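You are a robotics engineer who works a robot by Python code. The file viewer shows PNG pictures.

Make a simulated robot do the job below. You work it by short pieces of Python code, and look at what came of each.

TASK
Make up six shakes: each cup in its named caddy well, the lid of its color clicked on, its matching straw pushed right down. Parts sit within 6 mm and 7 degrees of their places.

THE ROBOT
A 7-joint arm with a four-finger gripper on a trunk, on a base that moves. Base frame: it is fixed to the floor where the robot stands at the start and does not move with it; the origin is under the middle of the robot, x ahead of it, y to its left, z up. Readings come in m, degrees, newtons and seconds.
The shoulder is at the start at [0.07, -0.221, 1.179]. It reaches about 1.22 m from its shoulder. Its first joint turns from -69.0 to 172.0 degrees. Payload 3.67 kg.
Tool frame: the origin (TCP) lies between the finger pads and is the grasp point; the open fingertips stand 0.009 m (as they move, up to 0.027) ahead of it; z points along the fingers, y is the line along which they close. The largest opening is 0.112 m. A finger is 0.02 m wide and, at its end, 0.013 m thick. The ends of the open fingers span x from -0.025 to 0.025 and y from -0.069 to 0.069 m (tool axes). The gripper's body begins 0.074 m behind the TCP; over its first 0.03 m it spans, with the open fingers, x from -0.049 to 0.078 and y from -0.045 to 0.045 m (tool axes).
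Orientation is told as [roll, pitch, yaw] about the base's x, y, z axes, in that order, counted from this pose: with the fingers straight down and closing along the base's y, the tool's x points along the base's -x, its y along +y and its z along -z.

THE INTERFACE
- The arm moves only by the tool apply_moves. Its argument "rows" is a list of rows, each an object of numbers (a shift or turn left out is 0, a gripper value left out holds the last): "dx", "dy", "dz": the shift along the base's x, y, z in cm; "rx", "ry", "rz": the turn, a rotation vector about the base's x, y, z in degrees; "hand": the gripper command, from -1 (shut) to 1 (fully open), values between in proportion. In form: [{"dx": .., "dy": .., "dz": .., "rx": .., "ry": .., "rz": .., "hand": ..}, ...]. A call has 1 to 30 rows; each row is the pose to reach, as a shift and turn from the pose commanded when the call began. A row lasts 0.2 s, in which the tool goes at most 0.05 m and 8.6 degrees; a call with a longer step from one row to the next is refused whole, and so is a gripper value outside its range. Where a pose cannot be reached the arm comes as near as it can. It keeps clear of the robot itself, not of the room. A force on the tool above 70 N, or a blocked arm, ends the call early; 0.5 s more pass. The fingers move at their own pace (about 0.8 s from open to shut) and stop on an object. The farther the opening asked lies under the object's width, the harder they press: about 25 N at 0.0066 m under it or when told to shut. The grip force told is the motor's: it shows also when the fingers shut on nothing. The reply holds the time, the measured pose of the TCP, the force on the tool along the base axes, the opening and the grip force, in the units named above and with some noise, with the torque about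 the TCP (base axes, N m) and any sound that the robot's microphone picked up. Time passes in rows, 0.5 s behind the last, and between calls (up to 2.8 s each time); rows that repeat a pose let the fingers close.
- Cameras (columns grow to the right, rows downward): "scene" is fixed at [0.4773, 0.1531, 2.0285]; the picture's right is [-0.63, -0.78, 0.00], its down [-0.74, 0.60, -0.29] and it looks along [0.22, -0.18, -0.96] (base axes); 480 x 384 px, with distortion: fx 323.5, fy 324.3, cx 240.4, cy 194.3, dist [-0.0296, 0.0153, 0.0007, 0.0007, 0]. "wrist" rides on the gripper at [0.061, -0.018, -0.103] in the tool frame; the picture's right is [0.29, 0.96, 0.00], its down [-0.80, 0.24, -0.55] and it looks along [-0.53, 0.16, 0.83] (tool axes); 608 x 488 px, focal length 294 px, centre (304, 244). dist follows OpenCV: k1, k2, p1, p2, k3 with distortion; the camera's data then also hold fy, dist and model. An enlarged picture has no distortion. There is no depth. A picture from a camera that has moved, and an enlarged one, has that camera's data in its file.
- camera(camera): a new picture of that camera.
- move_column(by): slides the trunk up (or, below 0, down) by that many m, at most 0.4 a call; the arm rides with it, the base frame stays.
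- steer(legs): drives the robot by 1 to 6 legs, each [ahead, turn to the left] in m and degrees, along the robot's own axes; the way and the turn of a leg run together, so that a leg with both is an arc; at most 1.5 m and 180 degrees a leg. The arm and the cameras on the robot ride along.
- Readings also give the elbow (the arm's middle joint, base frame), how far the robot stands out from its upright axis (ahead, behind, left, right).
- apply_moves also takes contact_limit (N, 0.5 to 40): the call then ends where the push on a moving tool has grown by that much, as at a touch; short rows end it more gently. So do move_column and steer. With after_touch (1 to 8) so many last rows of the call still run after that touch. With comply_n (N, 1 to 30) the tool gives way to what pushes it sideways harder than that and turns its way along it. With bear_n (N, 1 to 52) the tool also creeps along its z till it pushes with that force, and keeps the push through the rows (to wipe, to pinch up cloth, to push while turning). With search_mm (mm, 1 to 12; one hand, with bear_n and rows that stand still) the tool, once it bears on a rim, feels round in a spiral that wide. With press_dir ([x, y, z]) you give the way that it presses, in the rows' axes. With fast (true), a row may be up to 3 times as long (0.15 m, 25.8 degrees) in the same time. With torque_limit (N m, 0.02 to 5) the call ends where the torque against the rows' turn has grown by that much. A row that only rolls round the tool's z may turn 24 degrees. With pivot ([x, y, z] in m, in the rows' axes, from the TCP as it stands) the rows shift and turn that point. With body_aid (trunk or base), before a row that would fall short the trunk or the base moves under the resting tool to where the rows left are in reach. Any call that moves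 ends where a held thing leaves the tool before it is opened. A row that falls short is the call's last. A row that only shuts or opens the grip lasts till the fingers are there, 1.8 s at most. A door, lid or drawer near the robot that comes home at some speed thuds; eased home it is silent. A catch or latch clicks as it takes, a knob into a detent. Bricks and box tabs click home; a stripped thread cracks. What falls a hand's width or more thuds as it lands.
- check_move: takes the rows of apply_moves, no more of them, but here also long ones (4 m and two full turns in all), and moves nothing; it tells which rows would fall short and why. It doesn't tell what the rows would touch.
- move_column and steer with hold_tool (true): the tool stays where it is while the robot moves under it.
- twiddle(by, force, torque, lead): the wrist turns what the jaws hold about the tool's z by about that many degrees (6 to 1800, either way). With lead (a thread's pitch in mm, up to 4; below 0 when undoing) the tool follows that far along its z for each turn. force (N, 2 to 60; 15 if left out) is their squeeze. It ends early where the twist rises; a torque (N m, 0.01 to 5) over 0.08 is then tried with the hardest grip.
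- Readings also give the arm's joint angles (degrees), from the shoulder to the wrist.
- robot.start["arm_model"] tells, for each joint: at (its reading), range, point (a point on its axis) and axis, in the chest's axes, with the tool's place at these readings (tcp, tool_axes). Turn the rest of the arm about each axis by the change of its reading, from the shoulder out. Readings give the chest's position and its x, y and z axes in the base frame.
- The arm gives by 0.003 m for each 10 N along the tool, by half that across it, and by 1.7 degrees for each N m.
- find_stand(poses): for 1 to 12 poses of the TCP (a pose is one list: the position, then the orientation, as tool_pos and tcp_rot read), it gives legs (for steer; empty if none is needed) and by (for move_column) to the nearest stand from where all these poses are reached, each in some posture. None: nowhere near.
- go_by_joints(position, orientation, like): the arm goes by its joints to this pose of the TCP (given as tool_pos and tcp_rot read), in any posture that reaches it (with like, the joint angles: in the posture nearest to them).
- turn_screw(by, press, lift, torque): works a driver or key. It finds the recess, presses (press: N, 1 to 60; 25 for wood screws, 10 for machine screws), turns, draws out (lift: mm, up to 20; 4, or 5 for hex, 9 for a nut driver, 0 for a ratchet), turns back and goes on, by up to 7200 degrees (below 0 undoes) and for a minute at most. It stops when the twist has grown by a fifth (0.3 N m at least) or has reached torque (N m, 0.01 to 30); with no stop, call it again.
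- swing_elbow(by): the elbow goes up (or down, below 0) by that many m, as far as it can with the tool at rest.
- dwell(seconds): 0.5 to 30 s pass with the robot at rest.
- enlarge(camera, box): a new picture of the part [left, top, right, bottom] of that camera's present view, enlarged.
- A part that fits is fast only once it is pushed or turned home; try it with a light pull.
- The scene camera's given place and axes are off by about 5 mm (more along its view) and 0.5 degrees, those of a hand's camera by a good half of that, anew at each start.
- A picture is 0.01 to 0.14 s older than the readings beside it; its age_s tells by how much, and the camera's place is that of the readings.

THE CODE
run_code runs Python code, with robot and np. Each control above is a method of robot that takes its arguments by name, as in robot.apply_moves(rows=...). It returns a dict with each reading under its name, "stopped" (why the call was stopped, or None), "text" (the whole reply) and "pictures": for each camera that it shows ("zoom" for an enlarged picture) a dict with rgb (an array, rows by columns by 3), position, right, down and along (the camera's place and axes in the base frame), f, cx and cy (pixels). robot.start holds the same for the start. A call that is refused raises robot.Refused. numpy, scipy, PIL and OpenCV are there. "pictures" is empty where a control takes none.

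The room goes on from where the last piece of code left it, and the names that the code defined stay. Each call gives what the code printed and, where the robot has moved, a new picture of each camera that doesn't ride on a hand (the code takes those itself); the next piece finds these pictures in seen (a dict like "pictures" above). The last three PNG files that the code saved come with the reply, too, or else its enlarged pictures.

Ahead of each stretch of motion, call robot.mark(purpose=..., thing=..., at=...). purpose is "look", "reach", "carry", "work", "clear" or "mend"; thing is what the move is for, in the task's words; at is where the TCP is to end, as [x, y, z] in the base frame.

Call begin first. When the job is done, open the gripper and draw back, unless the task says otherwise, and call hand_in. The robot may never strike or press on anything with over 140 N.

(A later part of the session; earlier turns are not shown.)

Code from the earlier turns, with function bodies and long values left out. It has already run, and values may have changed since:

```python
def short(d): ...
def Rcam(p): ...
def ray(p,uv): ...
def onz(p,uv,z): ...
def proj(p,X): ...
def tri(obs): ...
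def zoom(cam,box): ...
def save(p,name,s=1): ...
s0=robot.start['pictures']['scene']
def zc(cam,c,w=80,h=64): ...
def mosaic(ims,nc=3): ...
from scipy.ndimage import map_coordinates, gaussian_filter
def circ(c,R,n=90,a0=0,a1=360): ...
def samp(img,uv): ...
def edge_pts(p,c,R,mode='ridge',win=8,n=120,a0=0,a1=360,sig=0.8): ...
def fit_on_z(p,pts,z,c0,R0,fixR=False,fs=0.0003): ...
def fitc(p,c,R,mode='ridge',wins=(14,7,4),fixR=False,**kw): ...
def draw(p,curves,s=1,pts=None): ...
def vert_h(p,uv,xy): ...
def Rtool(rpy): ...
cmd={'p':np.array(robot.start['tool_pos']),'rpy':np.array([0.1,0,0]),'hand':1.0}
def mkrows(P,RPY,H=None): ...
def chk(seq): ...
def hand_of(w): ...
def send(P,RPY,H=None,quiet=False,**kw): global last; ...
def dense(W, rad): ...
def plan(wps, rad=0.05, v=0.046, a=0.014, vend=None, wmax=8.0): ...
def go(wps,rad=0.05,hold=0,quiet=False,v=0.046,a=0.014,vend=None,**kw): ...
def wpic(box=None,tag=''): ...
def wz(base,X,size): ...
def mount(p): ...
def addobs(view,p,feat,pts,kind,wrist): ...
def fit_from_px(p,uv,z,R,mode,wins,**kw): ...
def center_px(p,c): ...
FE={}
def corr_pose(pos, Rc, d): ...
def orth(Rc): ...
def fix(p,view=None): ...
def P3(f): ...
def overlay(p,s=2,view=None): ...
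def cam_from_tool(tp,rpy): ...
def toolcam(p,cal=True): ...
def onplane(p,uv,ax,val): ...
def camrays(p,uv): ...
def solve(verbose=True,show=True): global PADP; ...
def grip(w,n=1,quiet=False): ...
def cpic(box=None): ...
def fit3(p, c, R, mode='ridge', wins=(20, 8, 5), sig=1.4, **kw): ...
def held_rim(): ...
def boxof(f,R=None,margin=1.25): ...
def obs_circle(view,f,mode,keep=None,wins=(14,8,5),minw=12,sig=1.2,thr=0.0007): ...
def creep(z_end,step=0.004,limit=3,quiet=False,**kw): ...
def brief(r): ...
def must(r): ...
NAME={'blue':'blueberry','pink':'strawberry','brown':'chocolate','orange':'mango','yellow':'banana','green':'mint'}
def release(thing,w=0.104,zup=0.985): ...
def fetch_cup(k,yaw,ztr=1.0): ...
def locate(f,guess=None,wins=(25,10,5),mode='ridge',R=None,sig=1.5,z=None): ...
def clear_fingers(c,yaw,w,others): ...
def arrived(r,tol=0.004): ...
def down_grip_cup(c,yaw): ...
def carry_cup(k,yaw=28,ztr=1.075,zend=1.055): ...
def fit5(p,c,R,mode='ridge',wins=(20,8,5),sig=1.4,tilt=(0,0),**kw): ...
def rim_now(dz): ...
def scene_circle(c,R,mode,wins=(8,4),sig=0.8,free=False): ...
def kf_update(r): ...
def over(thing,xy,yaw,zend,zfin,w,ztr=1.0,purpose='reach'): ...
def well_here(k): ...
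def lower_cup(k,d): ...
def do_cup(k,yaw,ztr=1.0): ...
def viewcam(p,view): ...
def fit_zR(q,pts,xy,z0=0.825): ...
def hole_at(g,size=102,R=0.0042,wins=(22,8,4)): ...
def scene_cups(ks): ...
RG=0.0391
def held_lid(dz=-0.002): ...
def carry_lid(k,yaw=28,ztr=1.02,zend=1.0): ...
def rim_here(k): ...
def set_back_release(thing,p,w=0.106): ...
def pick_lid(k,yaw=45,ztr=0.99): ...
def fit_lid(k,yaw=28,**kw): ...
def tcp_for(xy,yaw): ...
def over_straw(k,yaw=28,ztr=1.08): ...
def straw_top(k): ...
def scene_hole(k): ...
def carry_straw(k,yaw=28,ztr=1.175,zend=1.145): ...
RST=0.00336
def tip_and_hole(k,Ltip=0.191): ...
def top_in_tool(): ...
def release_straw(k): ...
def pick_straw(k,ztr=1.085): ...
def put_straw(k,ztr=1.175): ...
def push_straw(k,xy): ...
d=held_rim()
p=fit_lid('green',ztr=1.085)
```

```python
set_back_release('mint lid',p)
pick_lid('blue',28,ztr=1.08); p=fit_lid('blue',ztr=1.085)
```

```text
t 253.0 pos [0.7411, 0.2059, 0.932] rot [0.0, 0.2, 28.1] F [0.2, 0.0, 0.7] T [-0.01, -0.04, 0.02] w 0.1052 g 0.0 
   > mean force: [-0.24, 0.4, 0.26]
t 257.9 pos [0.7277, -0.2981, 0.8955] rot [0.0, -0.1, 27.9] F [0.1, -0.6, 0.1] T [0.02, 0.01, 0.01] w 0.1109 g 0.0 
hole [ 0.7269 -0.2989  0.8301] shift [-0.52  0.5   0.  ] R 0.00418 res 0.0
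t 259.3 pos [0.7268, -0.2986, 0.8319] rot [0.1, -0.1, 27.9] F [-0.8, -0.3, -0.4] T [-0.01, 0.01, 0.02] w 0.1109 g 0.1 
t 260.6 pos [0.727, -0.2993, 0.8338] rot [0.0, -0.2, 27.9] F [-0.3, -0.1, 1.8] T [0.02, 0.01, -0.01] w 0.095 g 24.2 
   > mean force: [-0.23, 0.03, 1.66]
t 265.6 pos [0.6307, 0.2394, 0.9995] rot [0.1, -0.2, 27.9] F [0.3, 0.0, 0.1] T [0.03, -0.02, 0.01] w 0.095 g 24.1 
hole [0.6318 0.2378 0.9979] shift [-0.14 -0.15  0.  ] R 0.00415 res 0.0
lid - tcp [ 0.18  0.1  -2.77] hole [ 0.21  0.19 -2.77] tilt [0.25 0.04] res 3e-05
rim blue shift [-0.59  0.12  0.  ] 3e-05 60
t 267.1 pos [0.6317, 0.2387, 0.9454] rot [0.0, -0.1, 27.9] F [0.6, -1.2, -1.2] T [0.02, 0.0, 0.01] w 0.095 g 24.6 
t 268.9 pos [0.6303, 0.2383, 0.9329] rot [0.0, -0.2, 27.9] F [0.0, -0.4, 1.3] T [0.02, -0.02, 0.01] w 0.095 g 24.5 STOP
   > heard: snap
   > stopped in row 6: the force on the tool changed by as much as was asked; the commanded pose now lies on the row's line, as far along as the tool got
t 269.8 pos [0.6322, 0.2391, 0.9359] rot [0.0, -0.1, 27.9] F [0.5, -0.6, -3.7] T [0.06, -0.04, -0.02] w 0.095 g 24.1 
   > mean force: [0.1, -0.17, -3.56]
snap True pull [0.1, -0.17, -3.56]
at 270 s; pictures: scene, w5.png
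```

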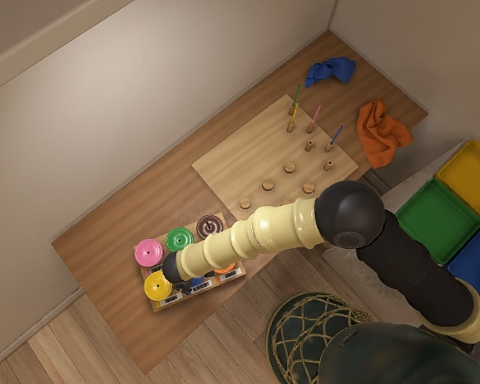

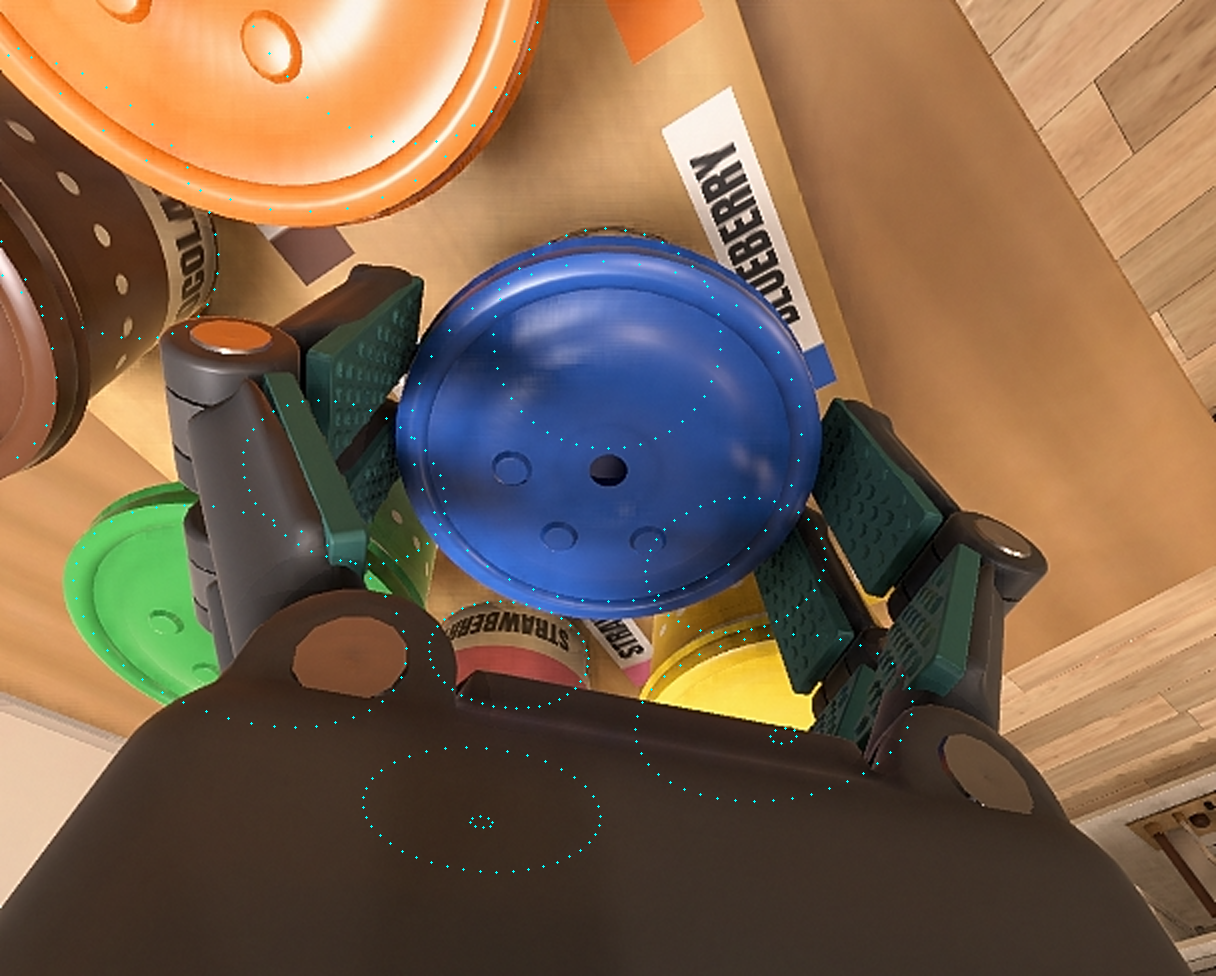

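```python
set_back_release('blueberry lid',p)
pick_straw('yellow')
for k in ('yellow','pink','green','blue'): scene_hole(k)
seq=[]
for k in ('yellow','pink','green','blue'):
    a=tcp_for(FE['straw',k],28); b=tcp_for(FE['lhole',k],28)
    chk([([*a,1.0],28),([*a,1.245],28),([*b,1.245],28),([*b,1.01],28)])
save(cpic(),'w5.png',1.5)
```

```text
t 270.7 pos [0.6309, 0.2392, 0.9344] rot [0.1, -0.2, 27.9] F [-0.5, -0.4, 0.4] T [-0.01, 0.0, -0.04] w 0.1064 g 0.1 
   > mean force: [-0.27, -0.06, 0.26]
t 275.8 pos [0.8672, -0.4054, 1.0557] rot [0.3, -0.1, 27.9] F [-0.5, 0.2, -0.2] T [0.02, -0.01, 0.01] w 0.0345 g 0.1 
straw yellow [ 0.853  -0.4125  1.008 ] shift [-0.56  0.63  0.  ] R 0.00336 res 1e-05 score 53.8
t 277.6 pos [0.8668, -0.4053, 0.9999] rot [-0.1, -0.4, 27.9] F [-0.3, -0.1, 0.2] T [0.0, -0.03, 0.03] w 0.0246 g 0.1 
t 278.4 pos [0.8672, -0.4054, 0.9999] rot [0.0, -0.4, 27.9] F [-0.3, 0.0, -0.3] T [0.02, 0.03, 0.0] w 0.007 g 24.3 
   > mean force: [0.19, 0.16, -0.04]
top [ 0.015  -0.0004 -0.0102]
lid hole yellow [0.664  0.3471 0.9315] 0.0041 2e-05
lid hole pink [0.7724 0.3113 0.9315] 0.0041 2e-05
lid hole green [0.7397 0.2064 0.9315] 0.0041 1e-05
lid hole blue [0.6321 0.238  0.9315] 0.0041 1e-05
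every row is in reach
every row is in reach
every row is in reach
every row is in reach
at 278 s; pictures: scene, w5.png
```

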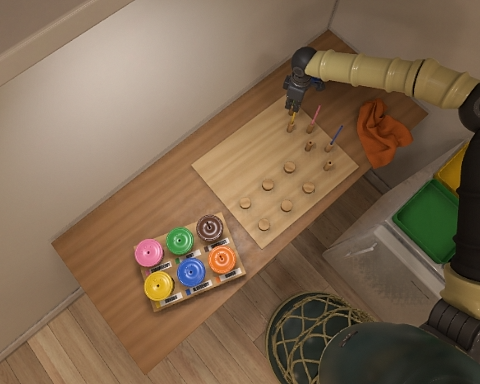

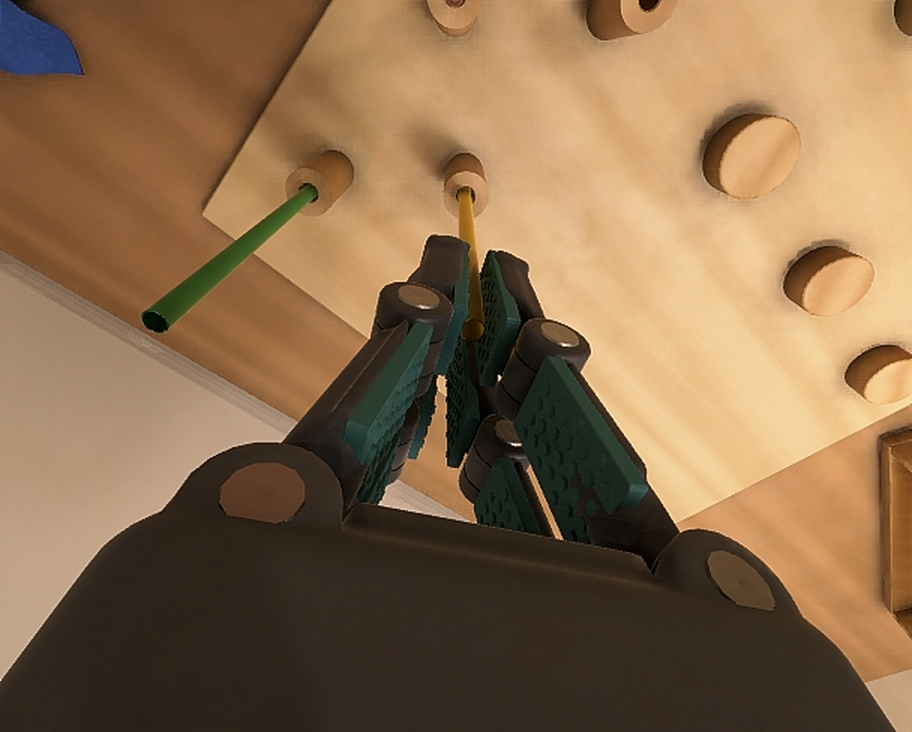

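```python
def carry_straw(k,yaw=28,ztr=1.245,zend=1.142):
    p=cmd['p'].copy(); xy=tcp_for(FE['lhole',k],yaw)
    wp=[([p[0],p[1],ztr],cmd['rpy'][2],None),([xy[0],xy[1],ztr],yaw,None),([xy[0],xy[1],zend],yaw,None)]; kw=dict(rad=[(0.09,0.10),(0.05,0.04)],v=0.046,a=0.009)
    n=len(plan(wp,**kw)); print('rows',n); assert n<=30
    robot.mark(purpose='carry',thing=NAME[k]+' straw',at=[float(xy[0]),float(xy[1]),1.011])
    return arrived(go(wp,**kw))
r=put_straw('yellow',ztr=1.245)
```

```text
rows 29
t 284.6 pos [0.6793, 0.3554, 1.1418] rot [-0.3, 0.0, 28.0] F [-0.4, 1.2, -0.5] T [-0.01, 0.03, -0.02] w 0.007 g 24.5 
tip in tool (mm) [ 15.82  -0.23 191.  ] score 10.1 | hole shift [-1.09  0.29  0.  ] R 0.00416 | hole-tip [ -0.51   0.89 -19.45]
t 291.2 pos [0.6775, 0.3554, 1.0118] rot [-0.3, -0.1, 28.0] F [-0.5, 0.2, 1.5] T [-0.01, 0.04, 0.01] w 0.007 g 24.6 STOP
   > stopped in row 30: the force on the tool changed by as much as was asked; the commanded pose now lies on the row's line, as far along as the tool got
straw top z 1.0222 [ 0.015  -0.0004 -0.0104]
at 291 s; pictures: scene, m1.png, w5.png
```

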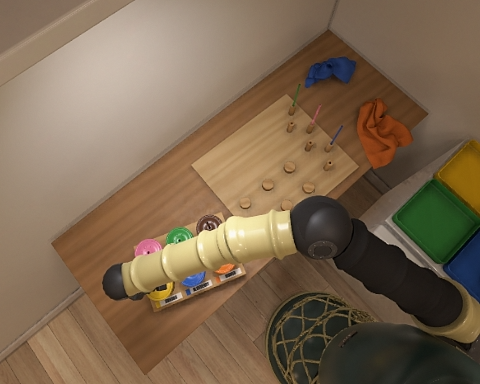

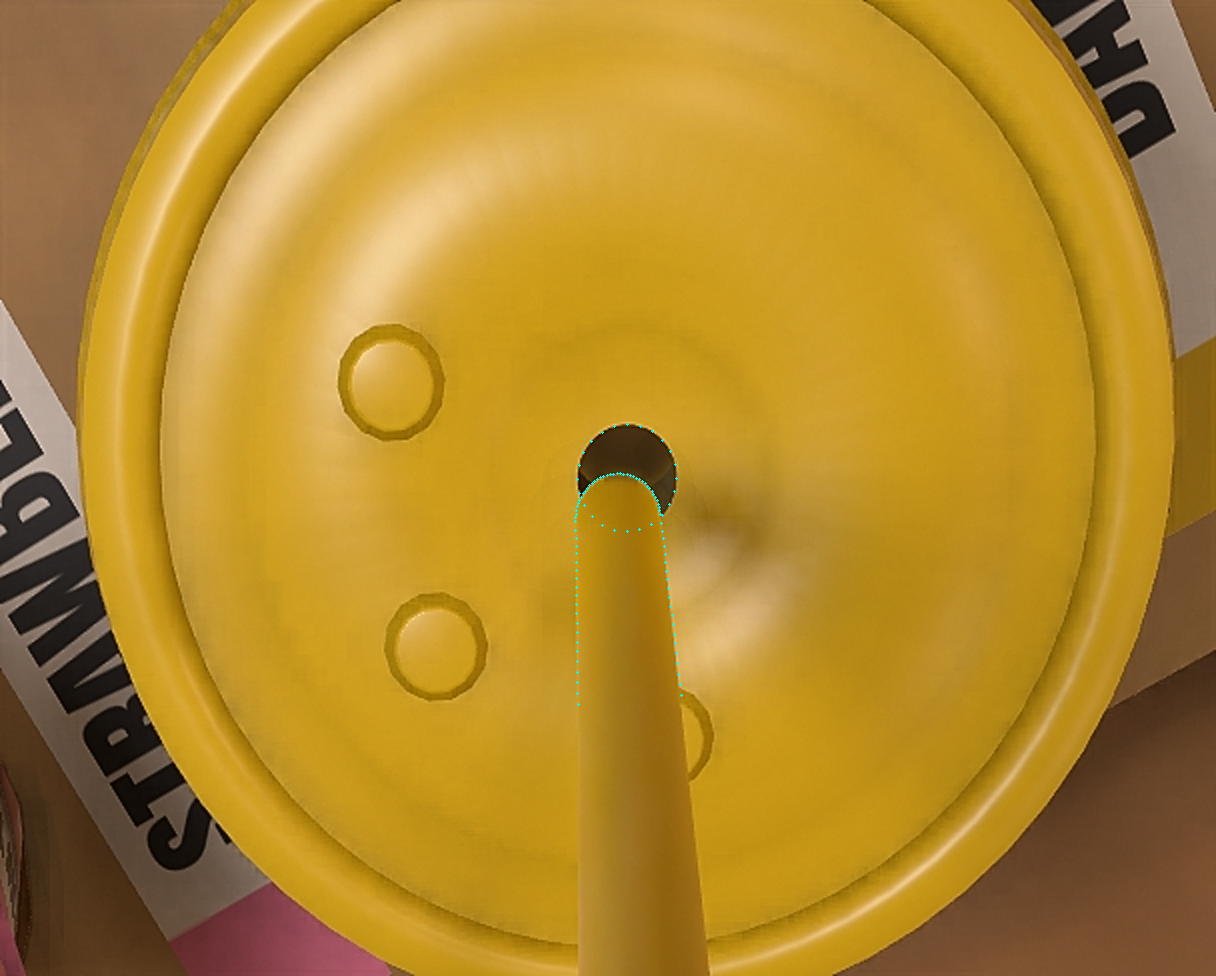

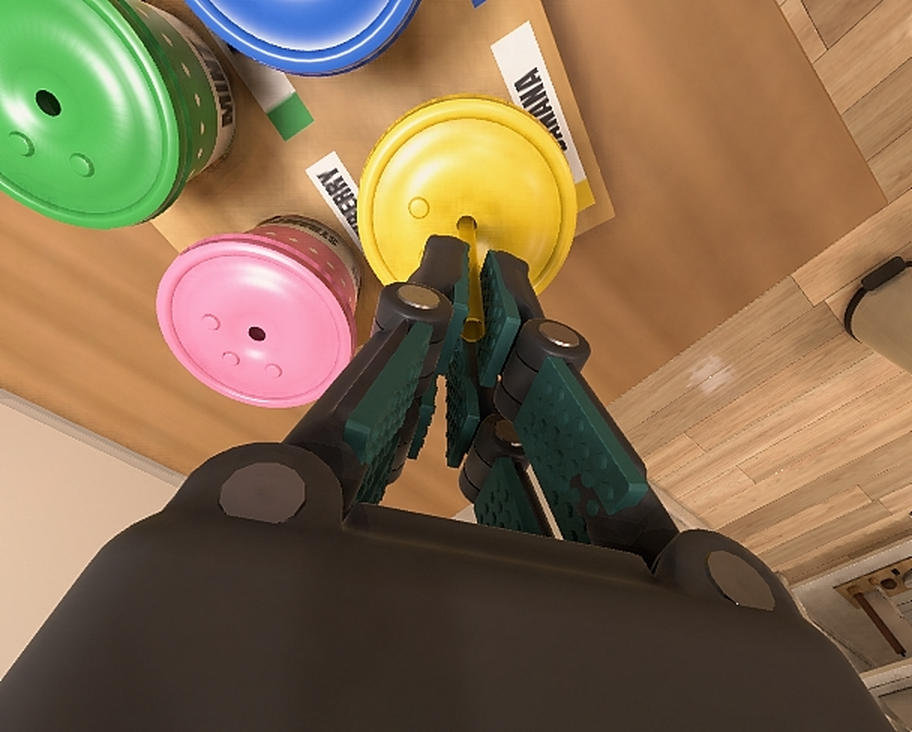

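```python
print('yellow',fit5(fix(cpic([230,55,400,215])),P3(('lhole','yellow')),RG,'edge',wins=(10,4,3),sig=1.0,a0=224-110,a1=224+110))
print('pink',fit5(fix(cpic([95,150,245,280])),P3(('lhole','pink')),RG,'edge',wins=(10,4,3),sig=1.0))
release_straw('yellow')
pick_straw('pink')
r=put_straw('pink',ztr=1.245)
```

```text
yellow (array([0.6633, 0.3478, 0.9318]), array([ 0.1708, -0.0596]), np.float64(1.4681100542653092e-05))
pink (array([0.7713, 0.3123, 0.9314]), array([-0.0479,  0.3165]), np.float64(5.76447268636239e-05))
t 291.8 pos [0.6777, 0.3554, 1.0114] rot [-0.3, -0.1, 28.0] F [-0.6, 0.7, -0.4] T [0.01, 0.01, 0.03] w 0.0341 g 0.1 
   > mean force: [-0.04, 0.12, 0.2]
t 297.0 pos [0.812, -0.4656, 1.0533] rot [-0.2, -0.1, 28.0] F [0.4, 0.0, 0.1] T [0.0, 0.01, 0.04] w 0.0341 g 0.0 
straw pink [ 0.8002 -0.4733  1.008 ] shift [0.78 0.25 0.  ] R 0.00312 res 5e-05 score 54.5
t 298.8 pos [0.8154, -0.4671, 1.0004] rot [0.2, 0.0, 27.9] F [0.6, -0.4, -0.1] T [-0.01, 0.06, -0.01] w 0.0244 g 0.0 
t 299.6 pos [0.8149, -0.4671, 1.0009] rot [0.3, 0.0, 27.9] F [-0.4, 0.4, 0.4] T [0.02, -0.03, 0.02] w 0.0068 g 24.5 
   > mean force: [0.1, 0.26, 0.27]
top [ 0.015   0.0002 -0.006 ]
rows 29
t 305.9 pos [0.7856, 0.3195, 1.142] rot [0.2, 0.1, 27.9] F [0.3, -1.0, -0.3] T [-0.01, 0.03, 0.0] w 0.0068 g 25.0 
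tip in tool (mm) [ 16.18   0.54 191.  ] score 10.7 | hole shift [0.03 0.4  0.  ] R 0.00417 | hole-tip [  1.34   0.47 -19.5 ]
t 312.5 pos [0.7882, 0.3203, 1.0127] rot [0.2, -0.1, 27.9] F [-0.7, 0.1, 0.1] T [0.06, -0.05, 0.01] w 0.0068 g 24.0 STOP
   > stopped in row 30: the force on the tool changed by as much as was asked; the commanded pose now lies on the row's line, as far along as the tool got
straw top z 1.0187 [ 0.015   0.0004 -0.006 ]
at 312 s; pictures: scene, m1.png, w5.png
```

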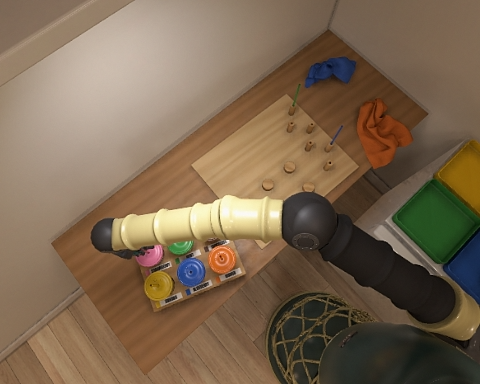

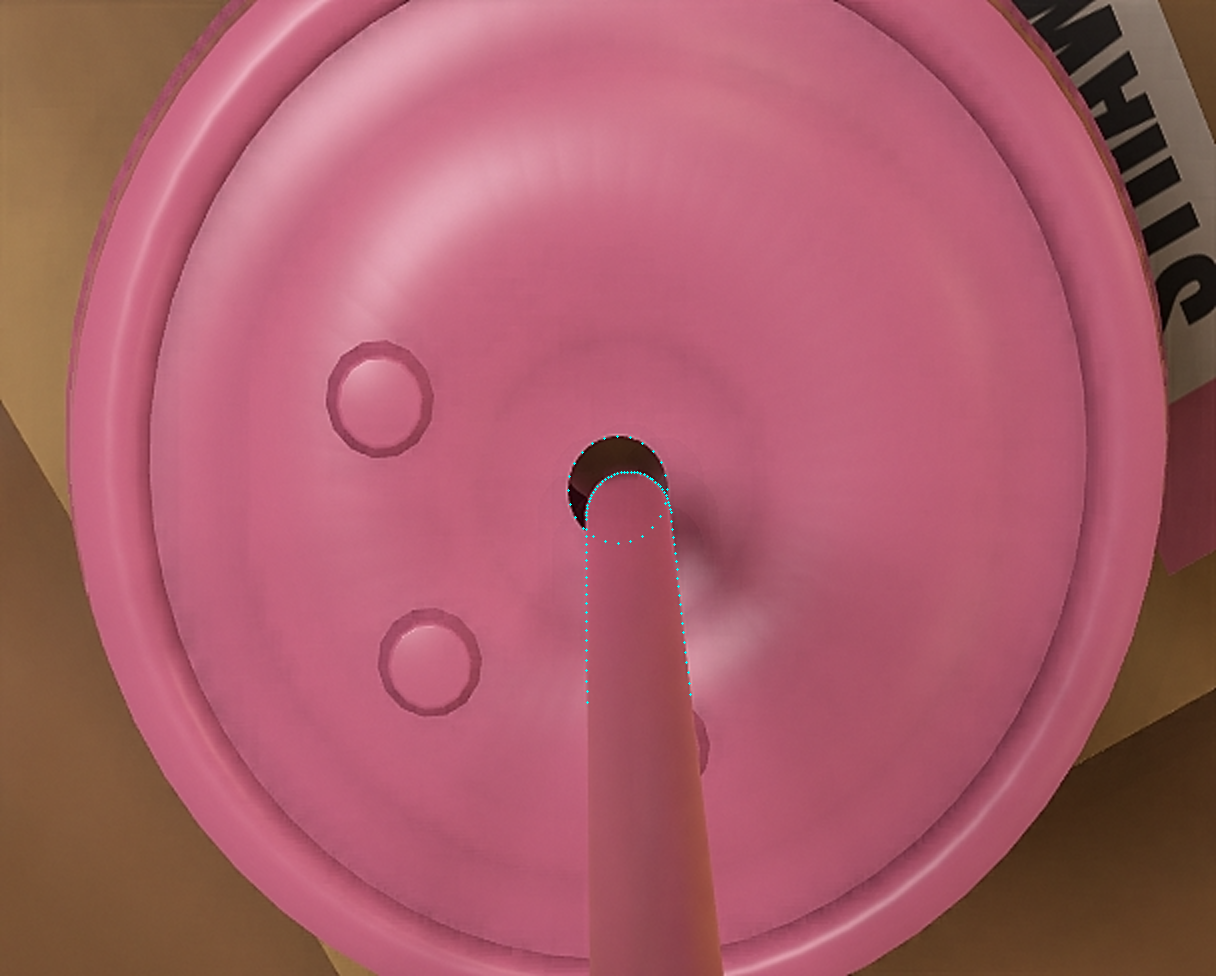

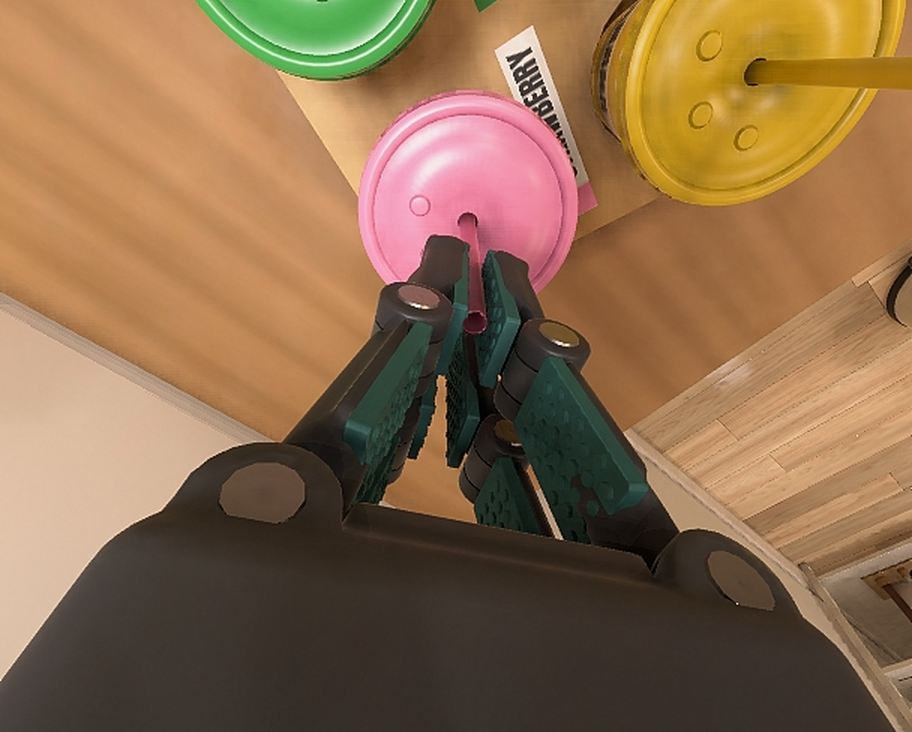

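```python
release_straw('pink')
pick_straw('green')
r=put_straw('green',ztr=1.245)
```

```text
t 313.0 pos [0.7885, 0.3203, 1.0122] rot [0.3, 0.0, 27.9] F [-0.3, 0.1, -0.9] T [-0.01, -0.01, -0.03] w 0.0341 g 0.1 
   > mean force: [-0.18, -0.1, 0.22]
t 318.1 pos [0.9235, -0.4659, 1.0536] rot [0.3, 0.1, 28.0] F [0.5, -0.1, 0.1] T [0.0, -0.02, 0.03] w 0.0341 g 0.0 
straw green [ 0.909  -0.4715  1.008 ] shift [-0.6   1.05  0.  ] R 0.00335 res 0.0 score 58.2
t 320.0 pos [0.9217, -0.4633, 0.9995] rot [0.2, -0.1, 27.9] F [0.6, 0.4, 1.0] T [-0.04, -0.01, -0.03] w 0.024 g 0.1 
t 320.8 pos [0.9229, -0.4646, 1.0012] rot [0.3, -0.1, 27.9] F [0.3, -0.5, 0.9] T [-0.01, -0.01, 0.0] w 0.007 g 24.8 
   > mean force: [0.0, 0.19, 0.02]
top [ 0.015   0.     -0.0082]
rows 27
t 326.7 pos [0.7527, 0.2148, 1.1419] rot [-0.1, 0.1, 28.0] F [0.8, 1.2, -0.1] T [-0.03, -0.01, 0.02] w 0.007 g 24.4 
tip in tool (mm) [ 15.88  -0.18 191.  ] score 10.5 | hole shift [-0.13  0.25  0.  ] R 0.00417 | hole-tip [  0.57   0.82 -19.48]
t 333.4 pos [0.7541, 0.2164, 1.0116] rot [-0.1, 0.0, 28.0] F [0.3, 0.7, 1.3] T [0.0, -0.01, -0.03] w 0.007 g 24.7 STOP
   > stopped in row 30: the force on the tool changed by as much as was asked; the commanded pose now lies on the row's line, as far along as the tool got
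straw top z 1.0204 [ 0.015  -0.0003 -0.0088]
at 333 s; pictures: scene, m1.png, w5.png
```

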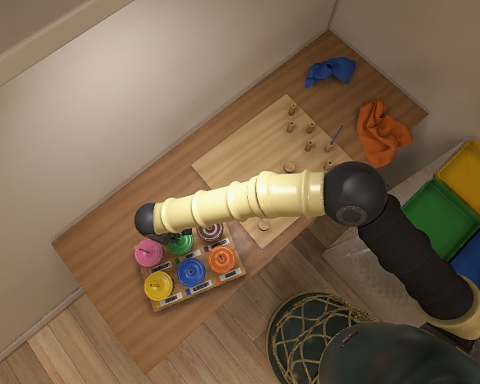

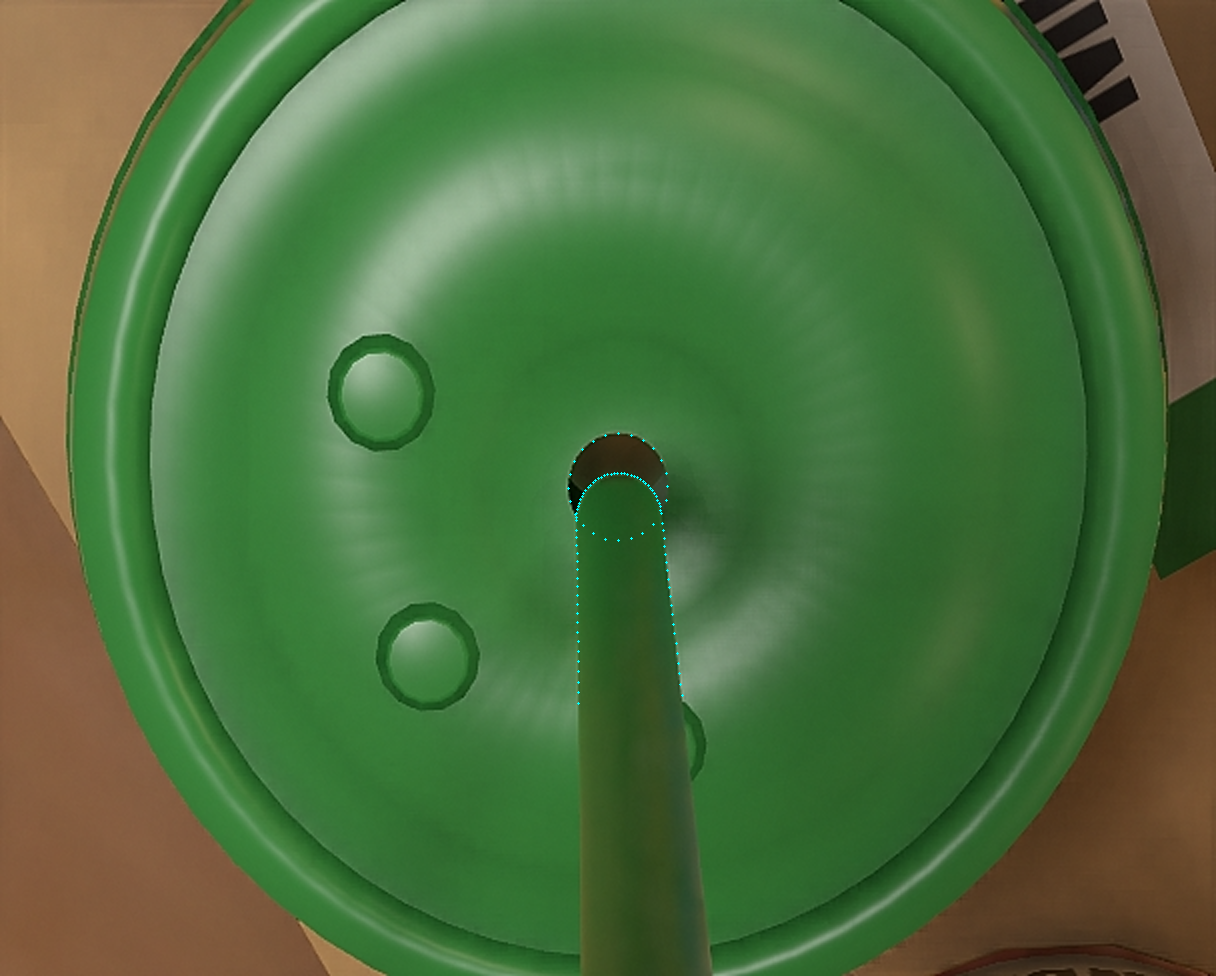

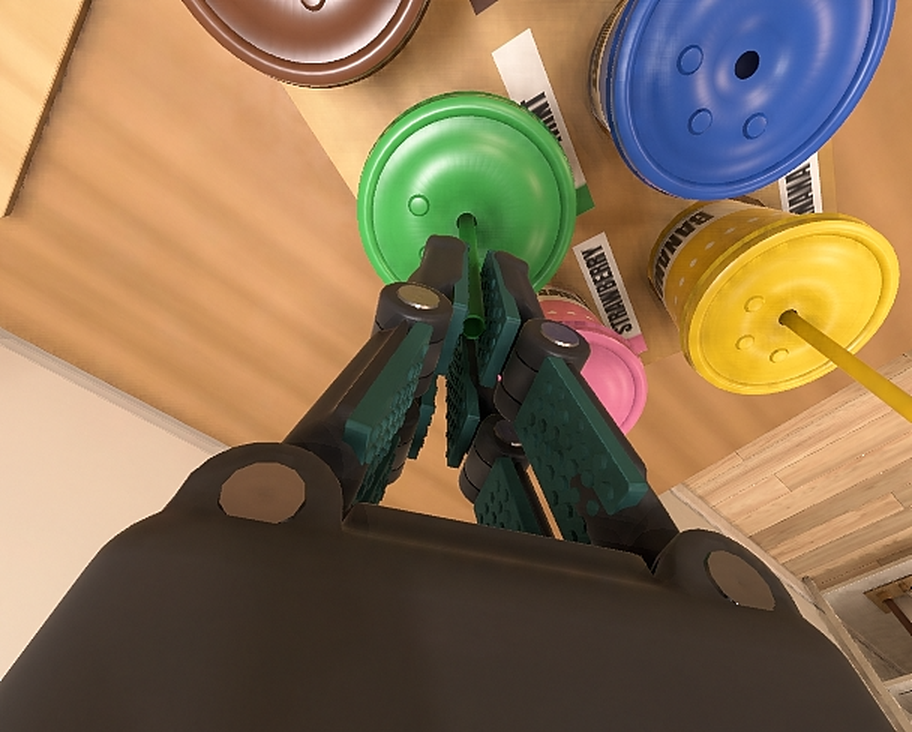

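```python
release_straw('green')
pick_straw('blue')
r=put_straw('blue',ztr=1.245)
```

```text
t 333.9 pos [0.7544, 0.2164, 1.0112] rot [-0.1, 0.1, 28.0] F [-0.1, 0.5, 0.5] T [0.01, -0.03, -0.03] w 0.034 g 0.1 
   > mean force: [0.12, -0.29, 0.35]
t 338.6 pos [0.7033, -0.4686, 1.0553] rot [0.0, 0.1, 28.0] F [0.4, 0.9, -0.4] T [0.01, 0.01, -0.01] w 0.034 g 0.1 
straw blue [ 0.6894 -0.4735  1.008 ] shift [0.06 1.69 0.  ] R 0.00335 res 2e-05 score 59.9
t 340.6 pos [0.7021, -0.4672, 1.0003] rot [0.2, 0.1, 27.9] F [-1.0, 0.1, -0.4] T [0.02, -0.01, 0.03] w 0.0241 g 0.1 
t 341.4 pos [0.7025, -0.4668, 1.0002] rot [0.2, 0.1, 27.9] F [-0.6, -0.3, 0.7] T [0.02, 0.01, -0.02] w 0.0069 g 25.0 
   > mean force: [0.13, 0.13, 0.04]
top [ 0.015   0.0002 -0.008 ]
rows 27
t 347.1 pos [0.6457, 0.2452, 1.1419] rot [0.0, 0.0, 27.8] F [-0.1, -0.4, 0.3] T [-0.02, -0.02, -0.01] w 0.0069 g 24.4 
tip in tool (mm) [ 15.77  -0.61 191.  ] score 10.6 | hole shift [-0.43 -0.34  0.  ] R 0.00416 | hole-tip [ -0.04   0.56 -19.48]
t 353.7 pos [0.6462, 0.2464, 1.0109] rot [0.0, -0.1, 27.8] F [-0.1, 0.8, 1.6] T [0.01, 0.0, -0.02] w 0.0069 g 24.7 STOP
   > stopped in row 30: the force on the tool changed by as much as was asked; the commanded pose now lies on the row's line, as far along as the tool got
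straw top z 1.0191 [ 0.015   0.0001 -0.0082]
at 354 s; pictures: scene, m1.png, w5.png
```

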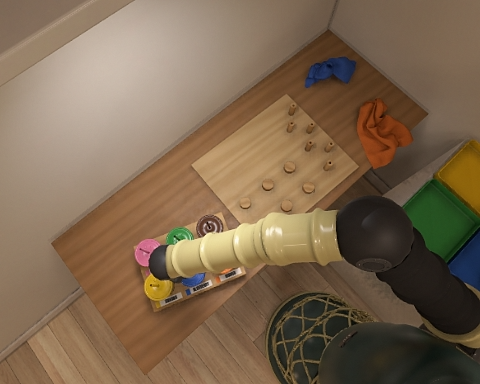

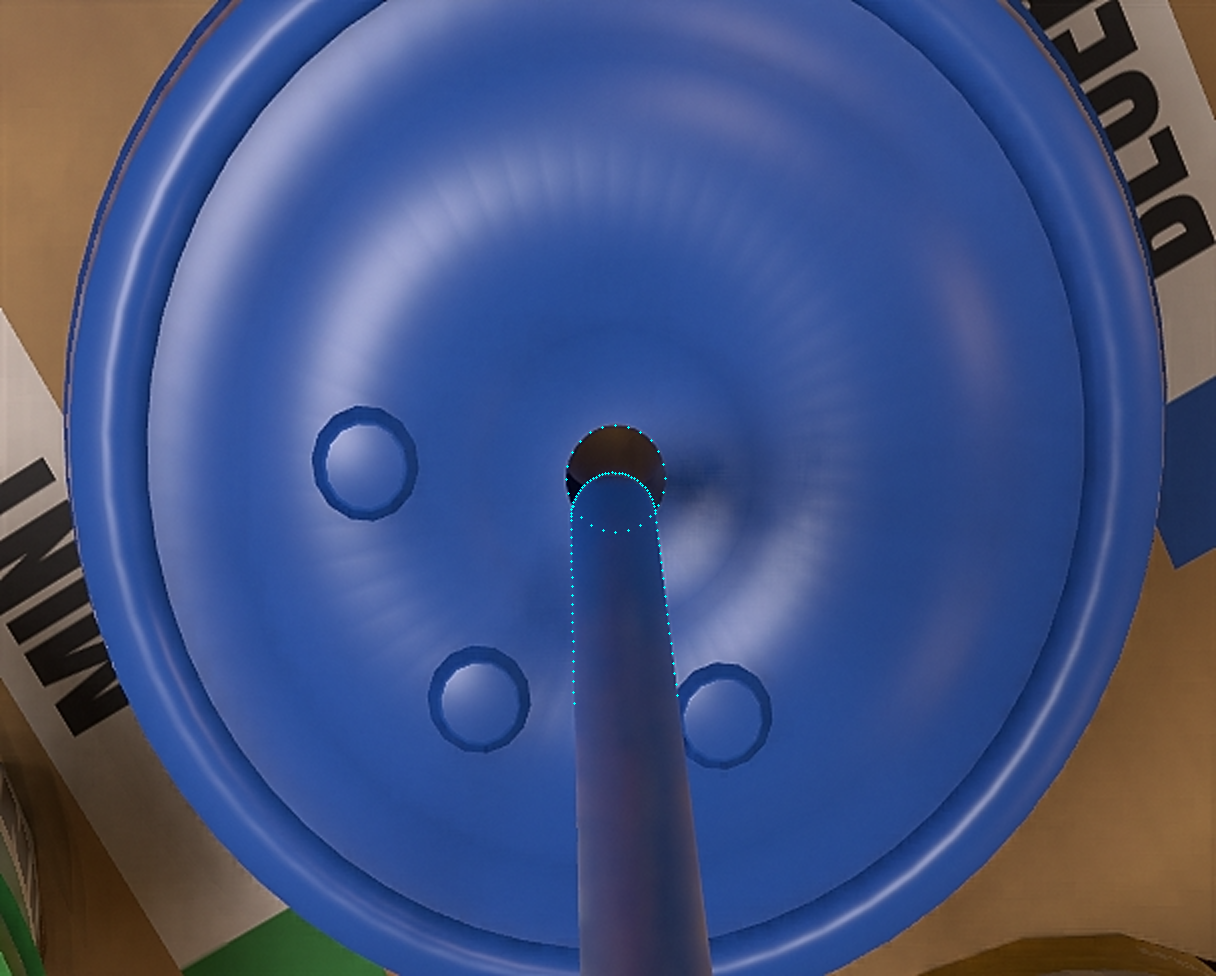

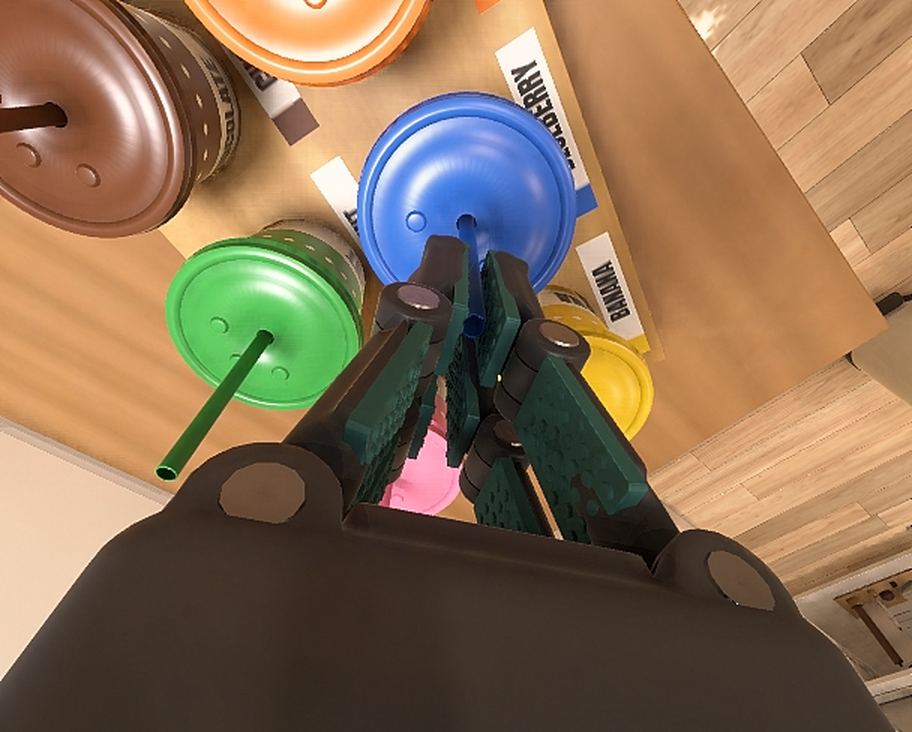

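```python
robot.mark(purpose='clear',thing='blueberry straw',at=[0.60,-0.08,1.14])
must(grip(0.034)); p=cmd['p'].copy()
r=arrived(go([([p[0],p[1],1.12],28,0.034),([0.60,-0.08,1.14],28,0.112)],rad=[(0.045,0.08)],v=0.044,a=0.012))
fin=zc('scene',(190,258),130,104); save(fin,'m1.png',2.5)
save(cpic(),'w5.png',2)
for k in NAME:
    g=P3(('lhole',k)); q=fix(zc('scene',proj(fix(s0),g)[0]))
    c,R,pts,e=fitc(q,g,RG,'edge',(3,2,2),fixR=False,sig=0.7); cf,_,_=fit3(q,c,RG,'edge',(2,2),0.7)
    print(k,'lid vs well mm',((c[:2]-FE['well',k])*1000).round(1),'R',round(R,4),'z',cf[2].round(4))
for k in ('yellow','orange'): pass
```

```text
t 354.3 pos [0.6463, 0.2464, 1.0106] rot [0.0, -0.1, 27.8] F [0.2, -0.3, 0.0] T [-0.02, 0.0, 0.02] w 0.0338 g 0.0 
   > mean force: [-0.05, 0.05, 1.03]
t 357.5 pos [0.5997, -0.0797, 1.139] rot [0.0, 0.1, 28.1] F [0.9, -0.6, -0.1] T [0.02, -0.01, -0.01] w 0.1104 g 0.0 
blue lid vs well mm [-0.5 -0.5] R 0.0391 z 0.9325
pink lid vs well mm [0.1 1.1] R 0.04 z 0.9564
brown lid vs well mm [0.6 0.3] R 0.0393 z 0.936
orange lid vs well mm [ 0.6 -0.6] R 0.0392 z 0.9349
yellow lid vs well mm [0.5 4.6] R 0.04 z 0.9556
green lid vs well mm [-1.8  0.4] R 0.0392 z 0.933
at 358 s; pictures: scene, m1.png, w5.png
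```

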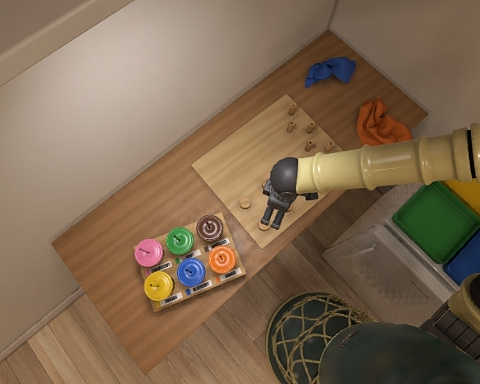

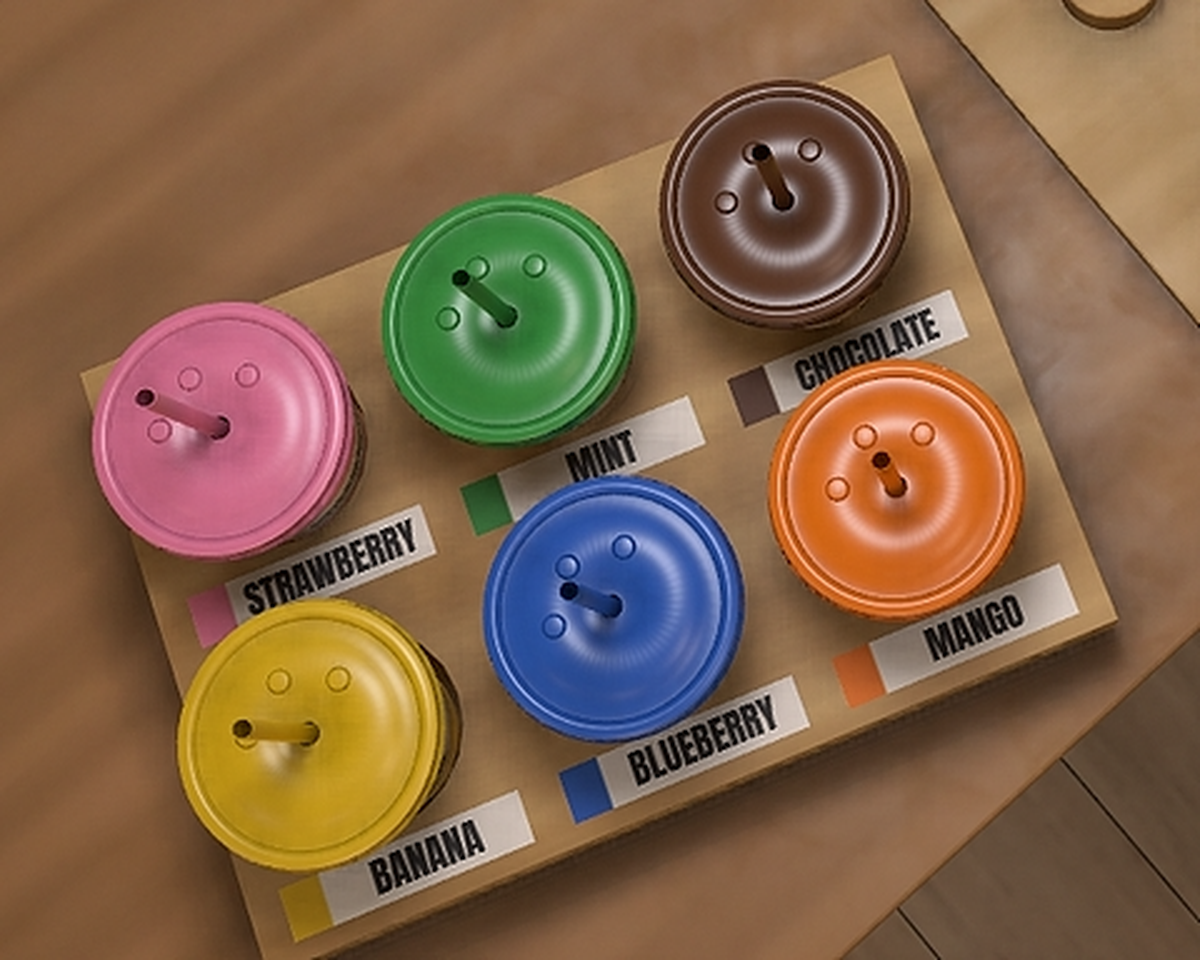

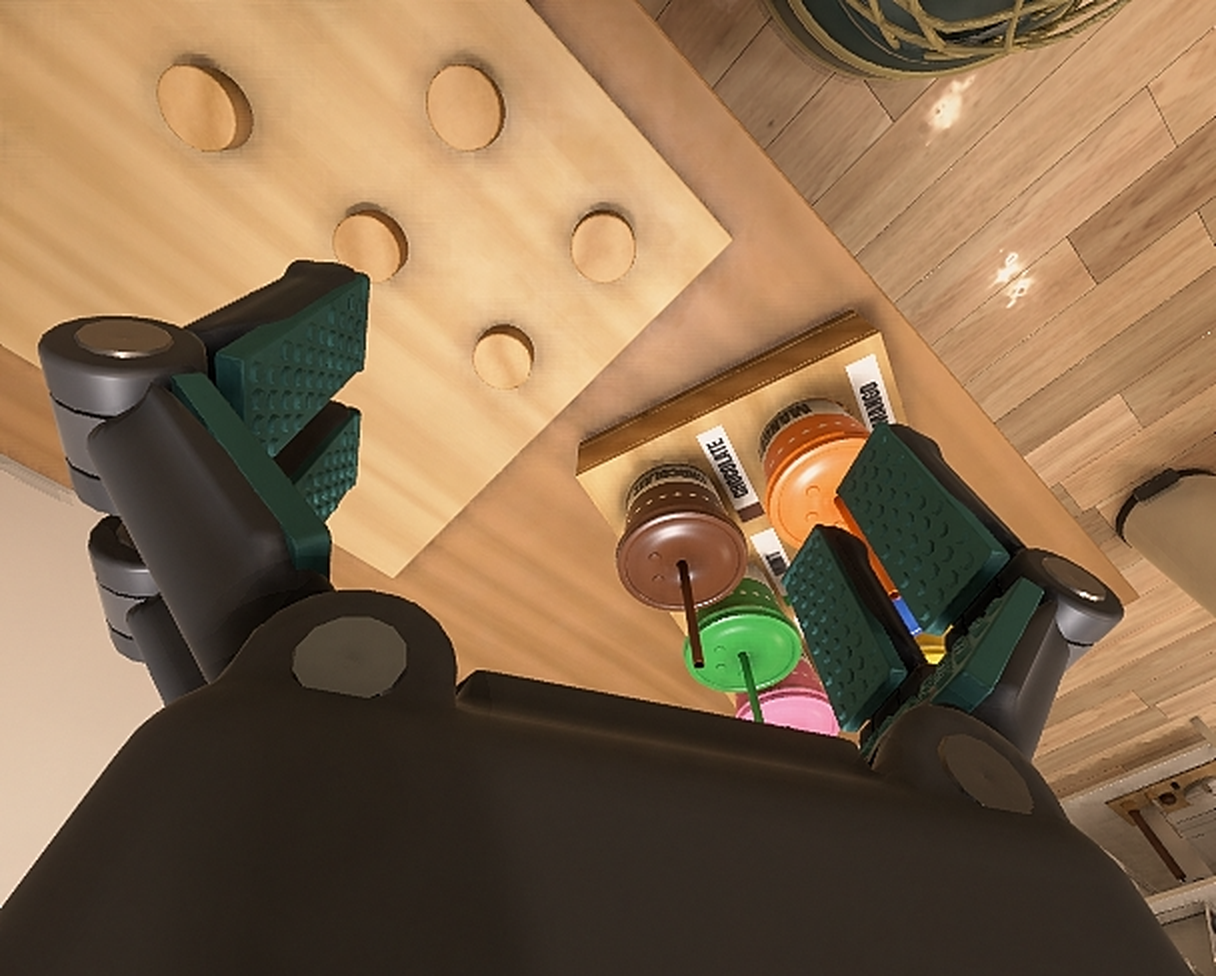

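```python
ims=[]
for k in NAME:
    g=P3(('lhole',k)); q=fix(zc('scene',proj(fix(s0),g)[0])); a=np.degrees(np.arctan2(*(g-q['position'])[1::-1]))
    c,R,pts,e=fitc(q,g,0.0461,'edge',(3,2,2),fixR=True,sig=0.7,a0=a-85,a1=a+85)
    t=np.r_[g[:2],1.0195]; G=gaussian_filter(q['rgb'].astype(float).sum(-1),1.5)
    d=min([(dx,dy) for dx in np.arange(-.005,.0051,.0002) for dy in np.arange(-.005,.0051,.0002)],key=lambda d:samp(G,proj(q,circ(t+[d[0],d[1],0],0.002,12))-.5).mean())
    print(k,'lid vs well mm',((c[:2]-FE['well',k])*1000).round(1),'res',np.median(e).round(5),'| straw top vs hole mm',(np.array(d)*1000).round(1),'lean deg',round(float(np.degrees(np.hypot(*d)/0.088)),1))
    ims.append(draw(q,[circ(c,0.0461,40),circ(t,RST,10)]))
save(mosaic(ims),'m1.png')
for k in ('pink','green','brown'):
    u=proj(fix(s0),P3(('well',k)))
a=s0['rgb'].astype(int); b=seen['scene']['rgb'].astype(int)
save(np.hstack([s0['rgb'],seen['scene']['rgb']]),'m2.png',1.6)
```

```text
blue lid vs well mm [-0.7 -1. ] res 0.00013 | straw top vs hole mm [0.4 0.6] lean deg 0.5
pink lid vs well mm [-0.9 -0.1] res 0.00014 | straw top vs hole mm [0.4 0.6] lean deg 0.5
brown lid vs well mm [0.1 0.4] res 0.00014 | straw top vs hole mm [-0.8  0.4] lean deg 0.6
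orange lid vs well mm [ 0.5 -0.9] res 0.00015 | straw top vs hole mm [ 0.2 -0. ] lean deg 0.1
yellow lid vs well mm [-0.1  3.1] res 0.00013 | straw top vs hole mm [-0. -0.] lean deg 0.0
green lid vs well mm [-2.2  0.2] res 0.00014 | straw top vs hole mm [-0.6 -0. ] lean deg 0.4
at 358 s; pictures: m1.png, m2.png
```

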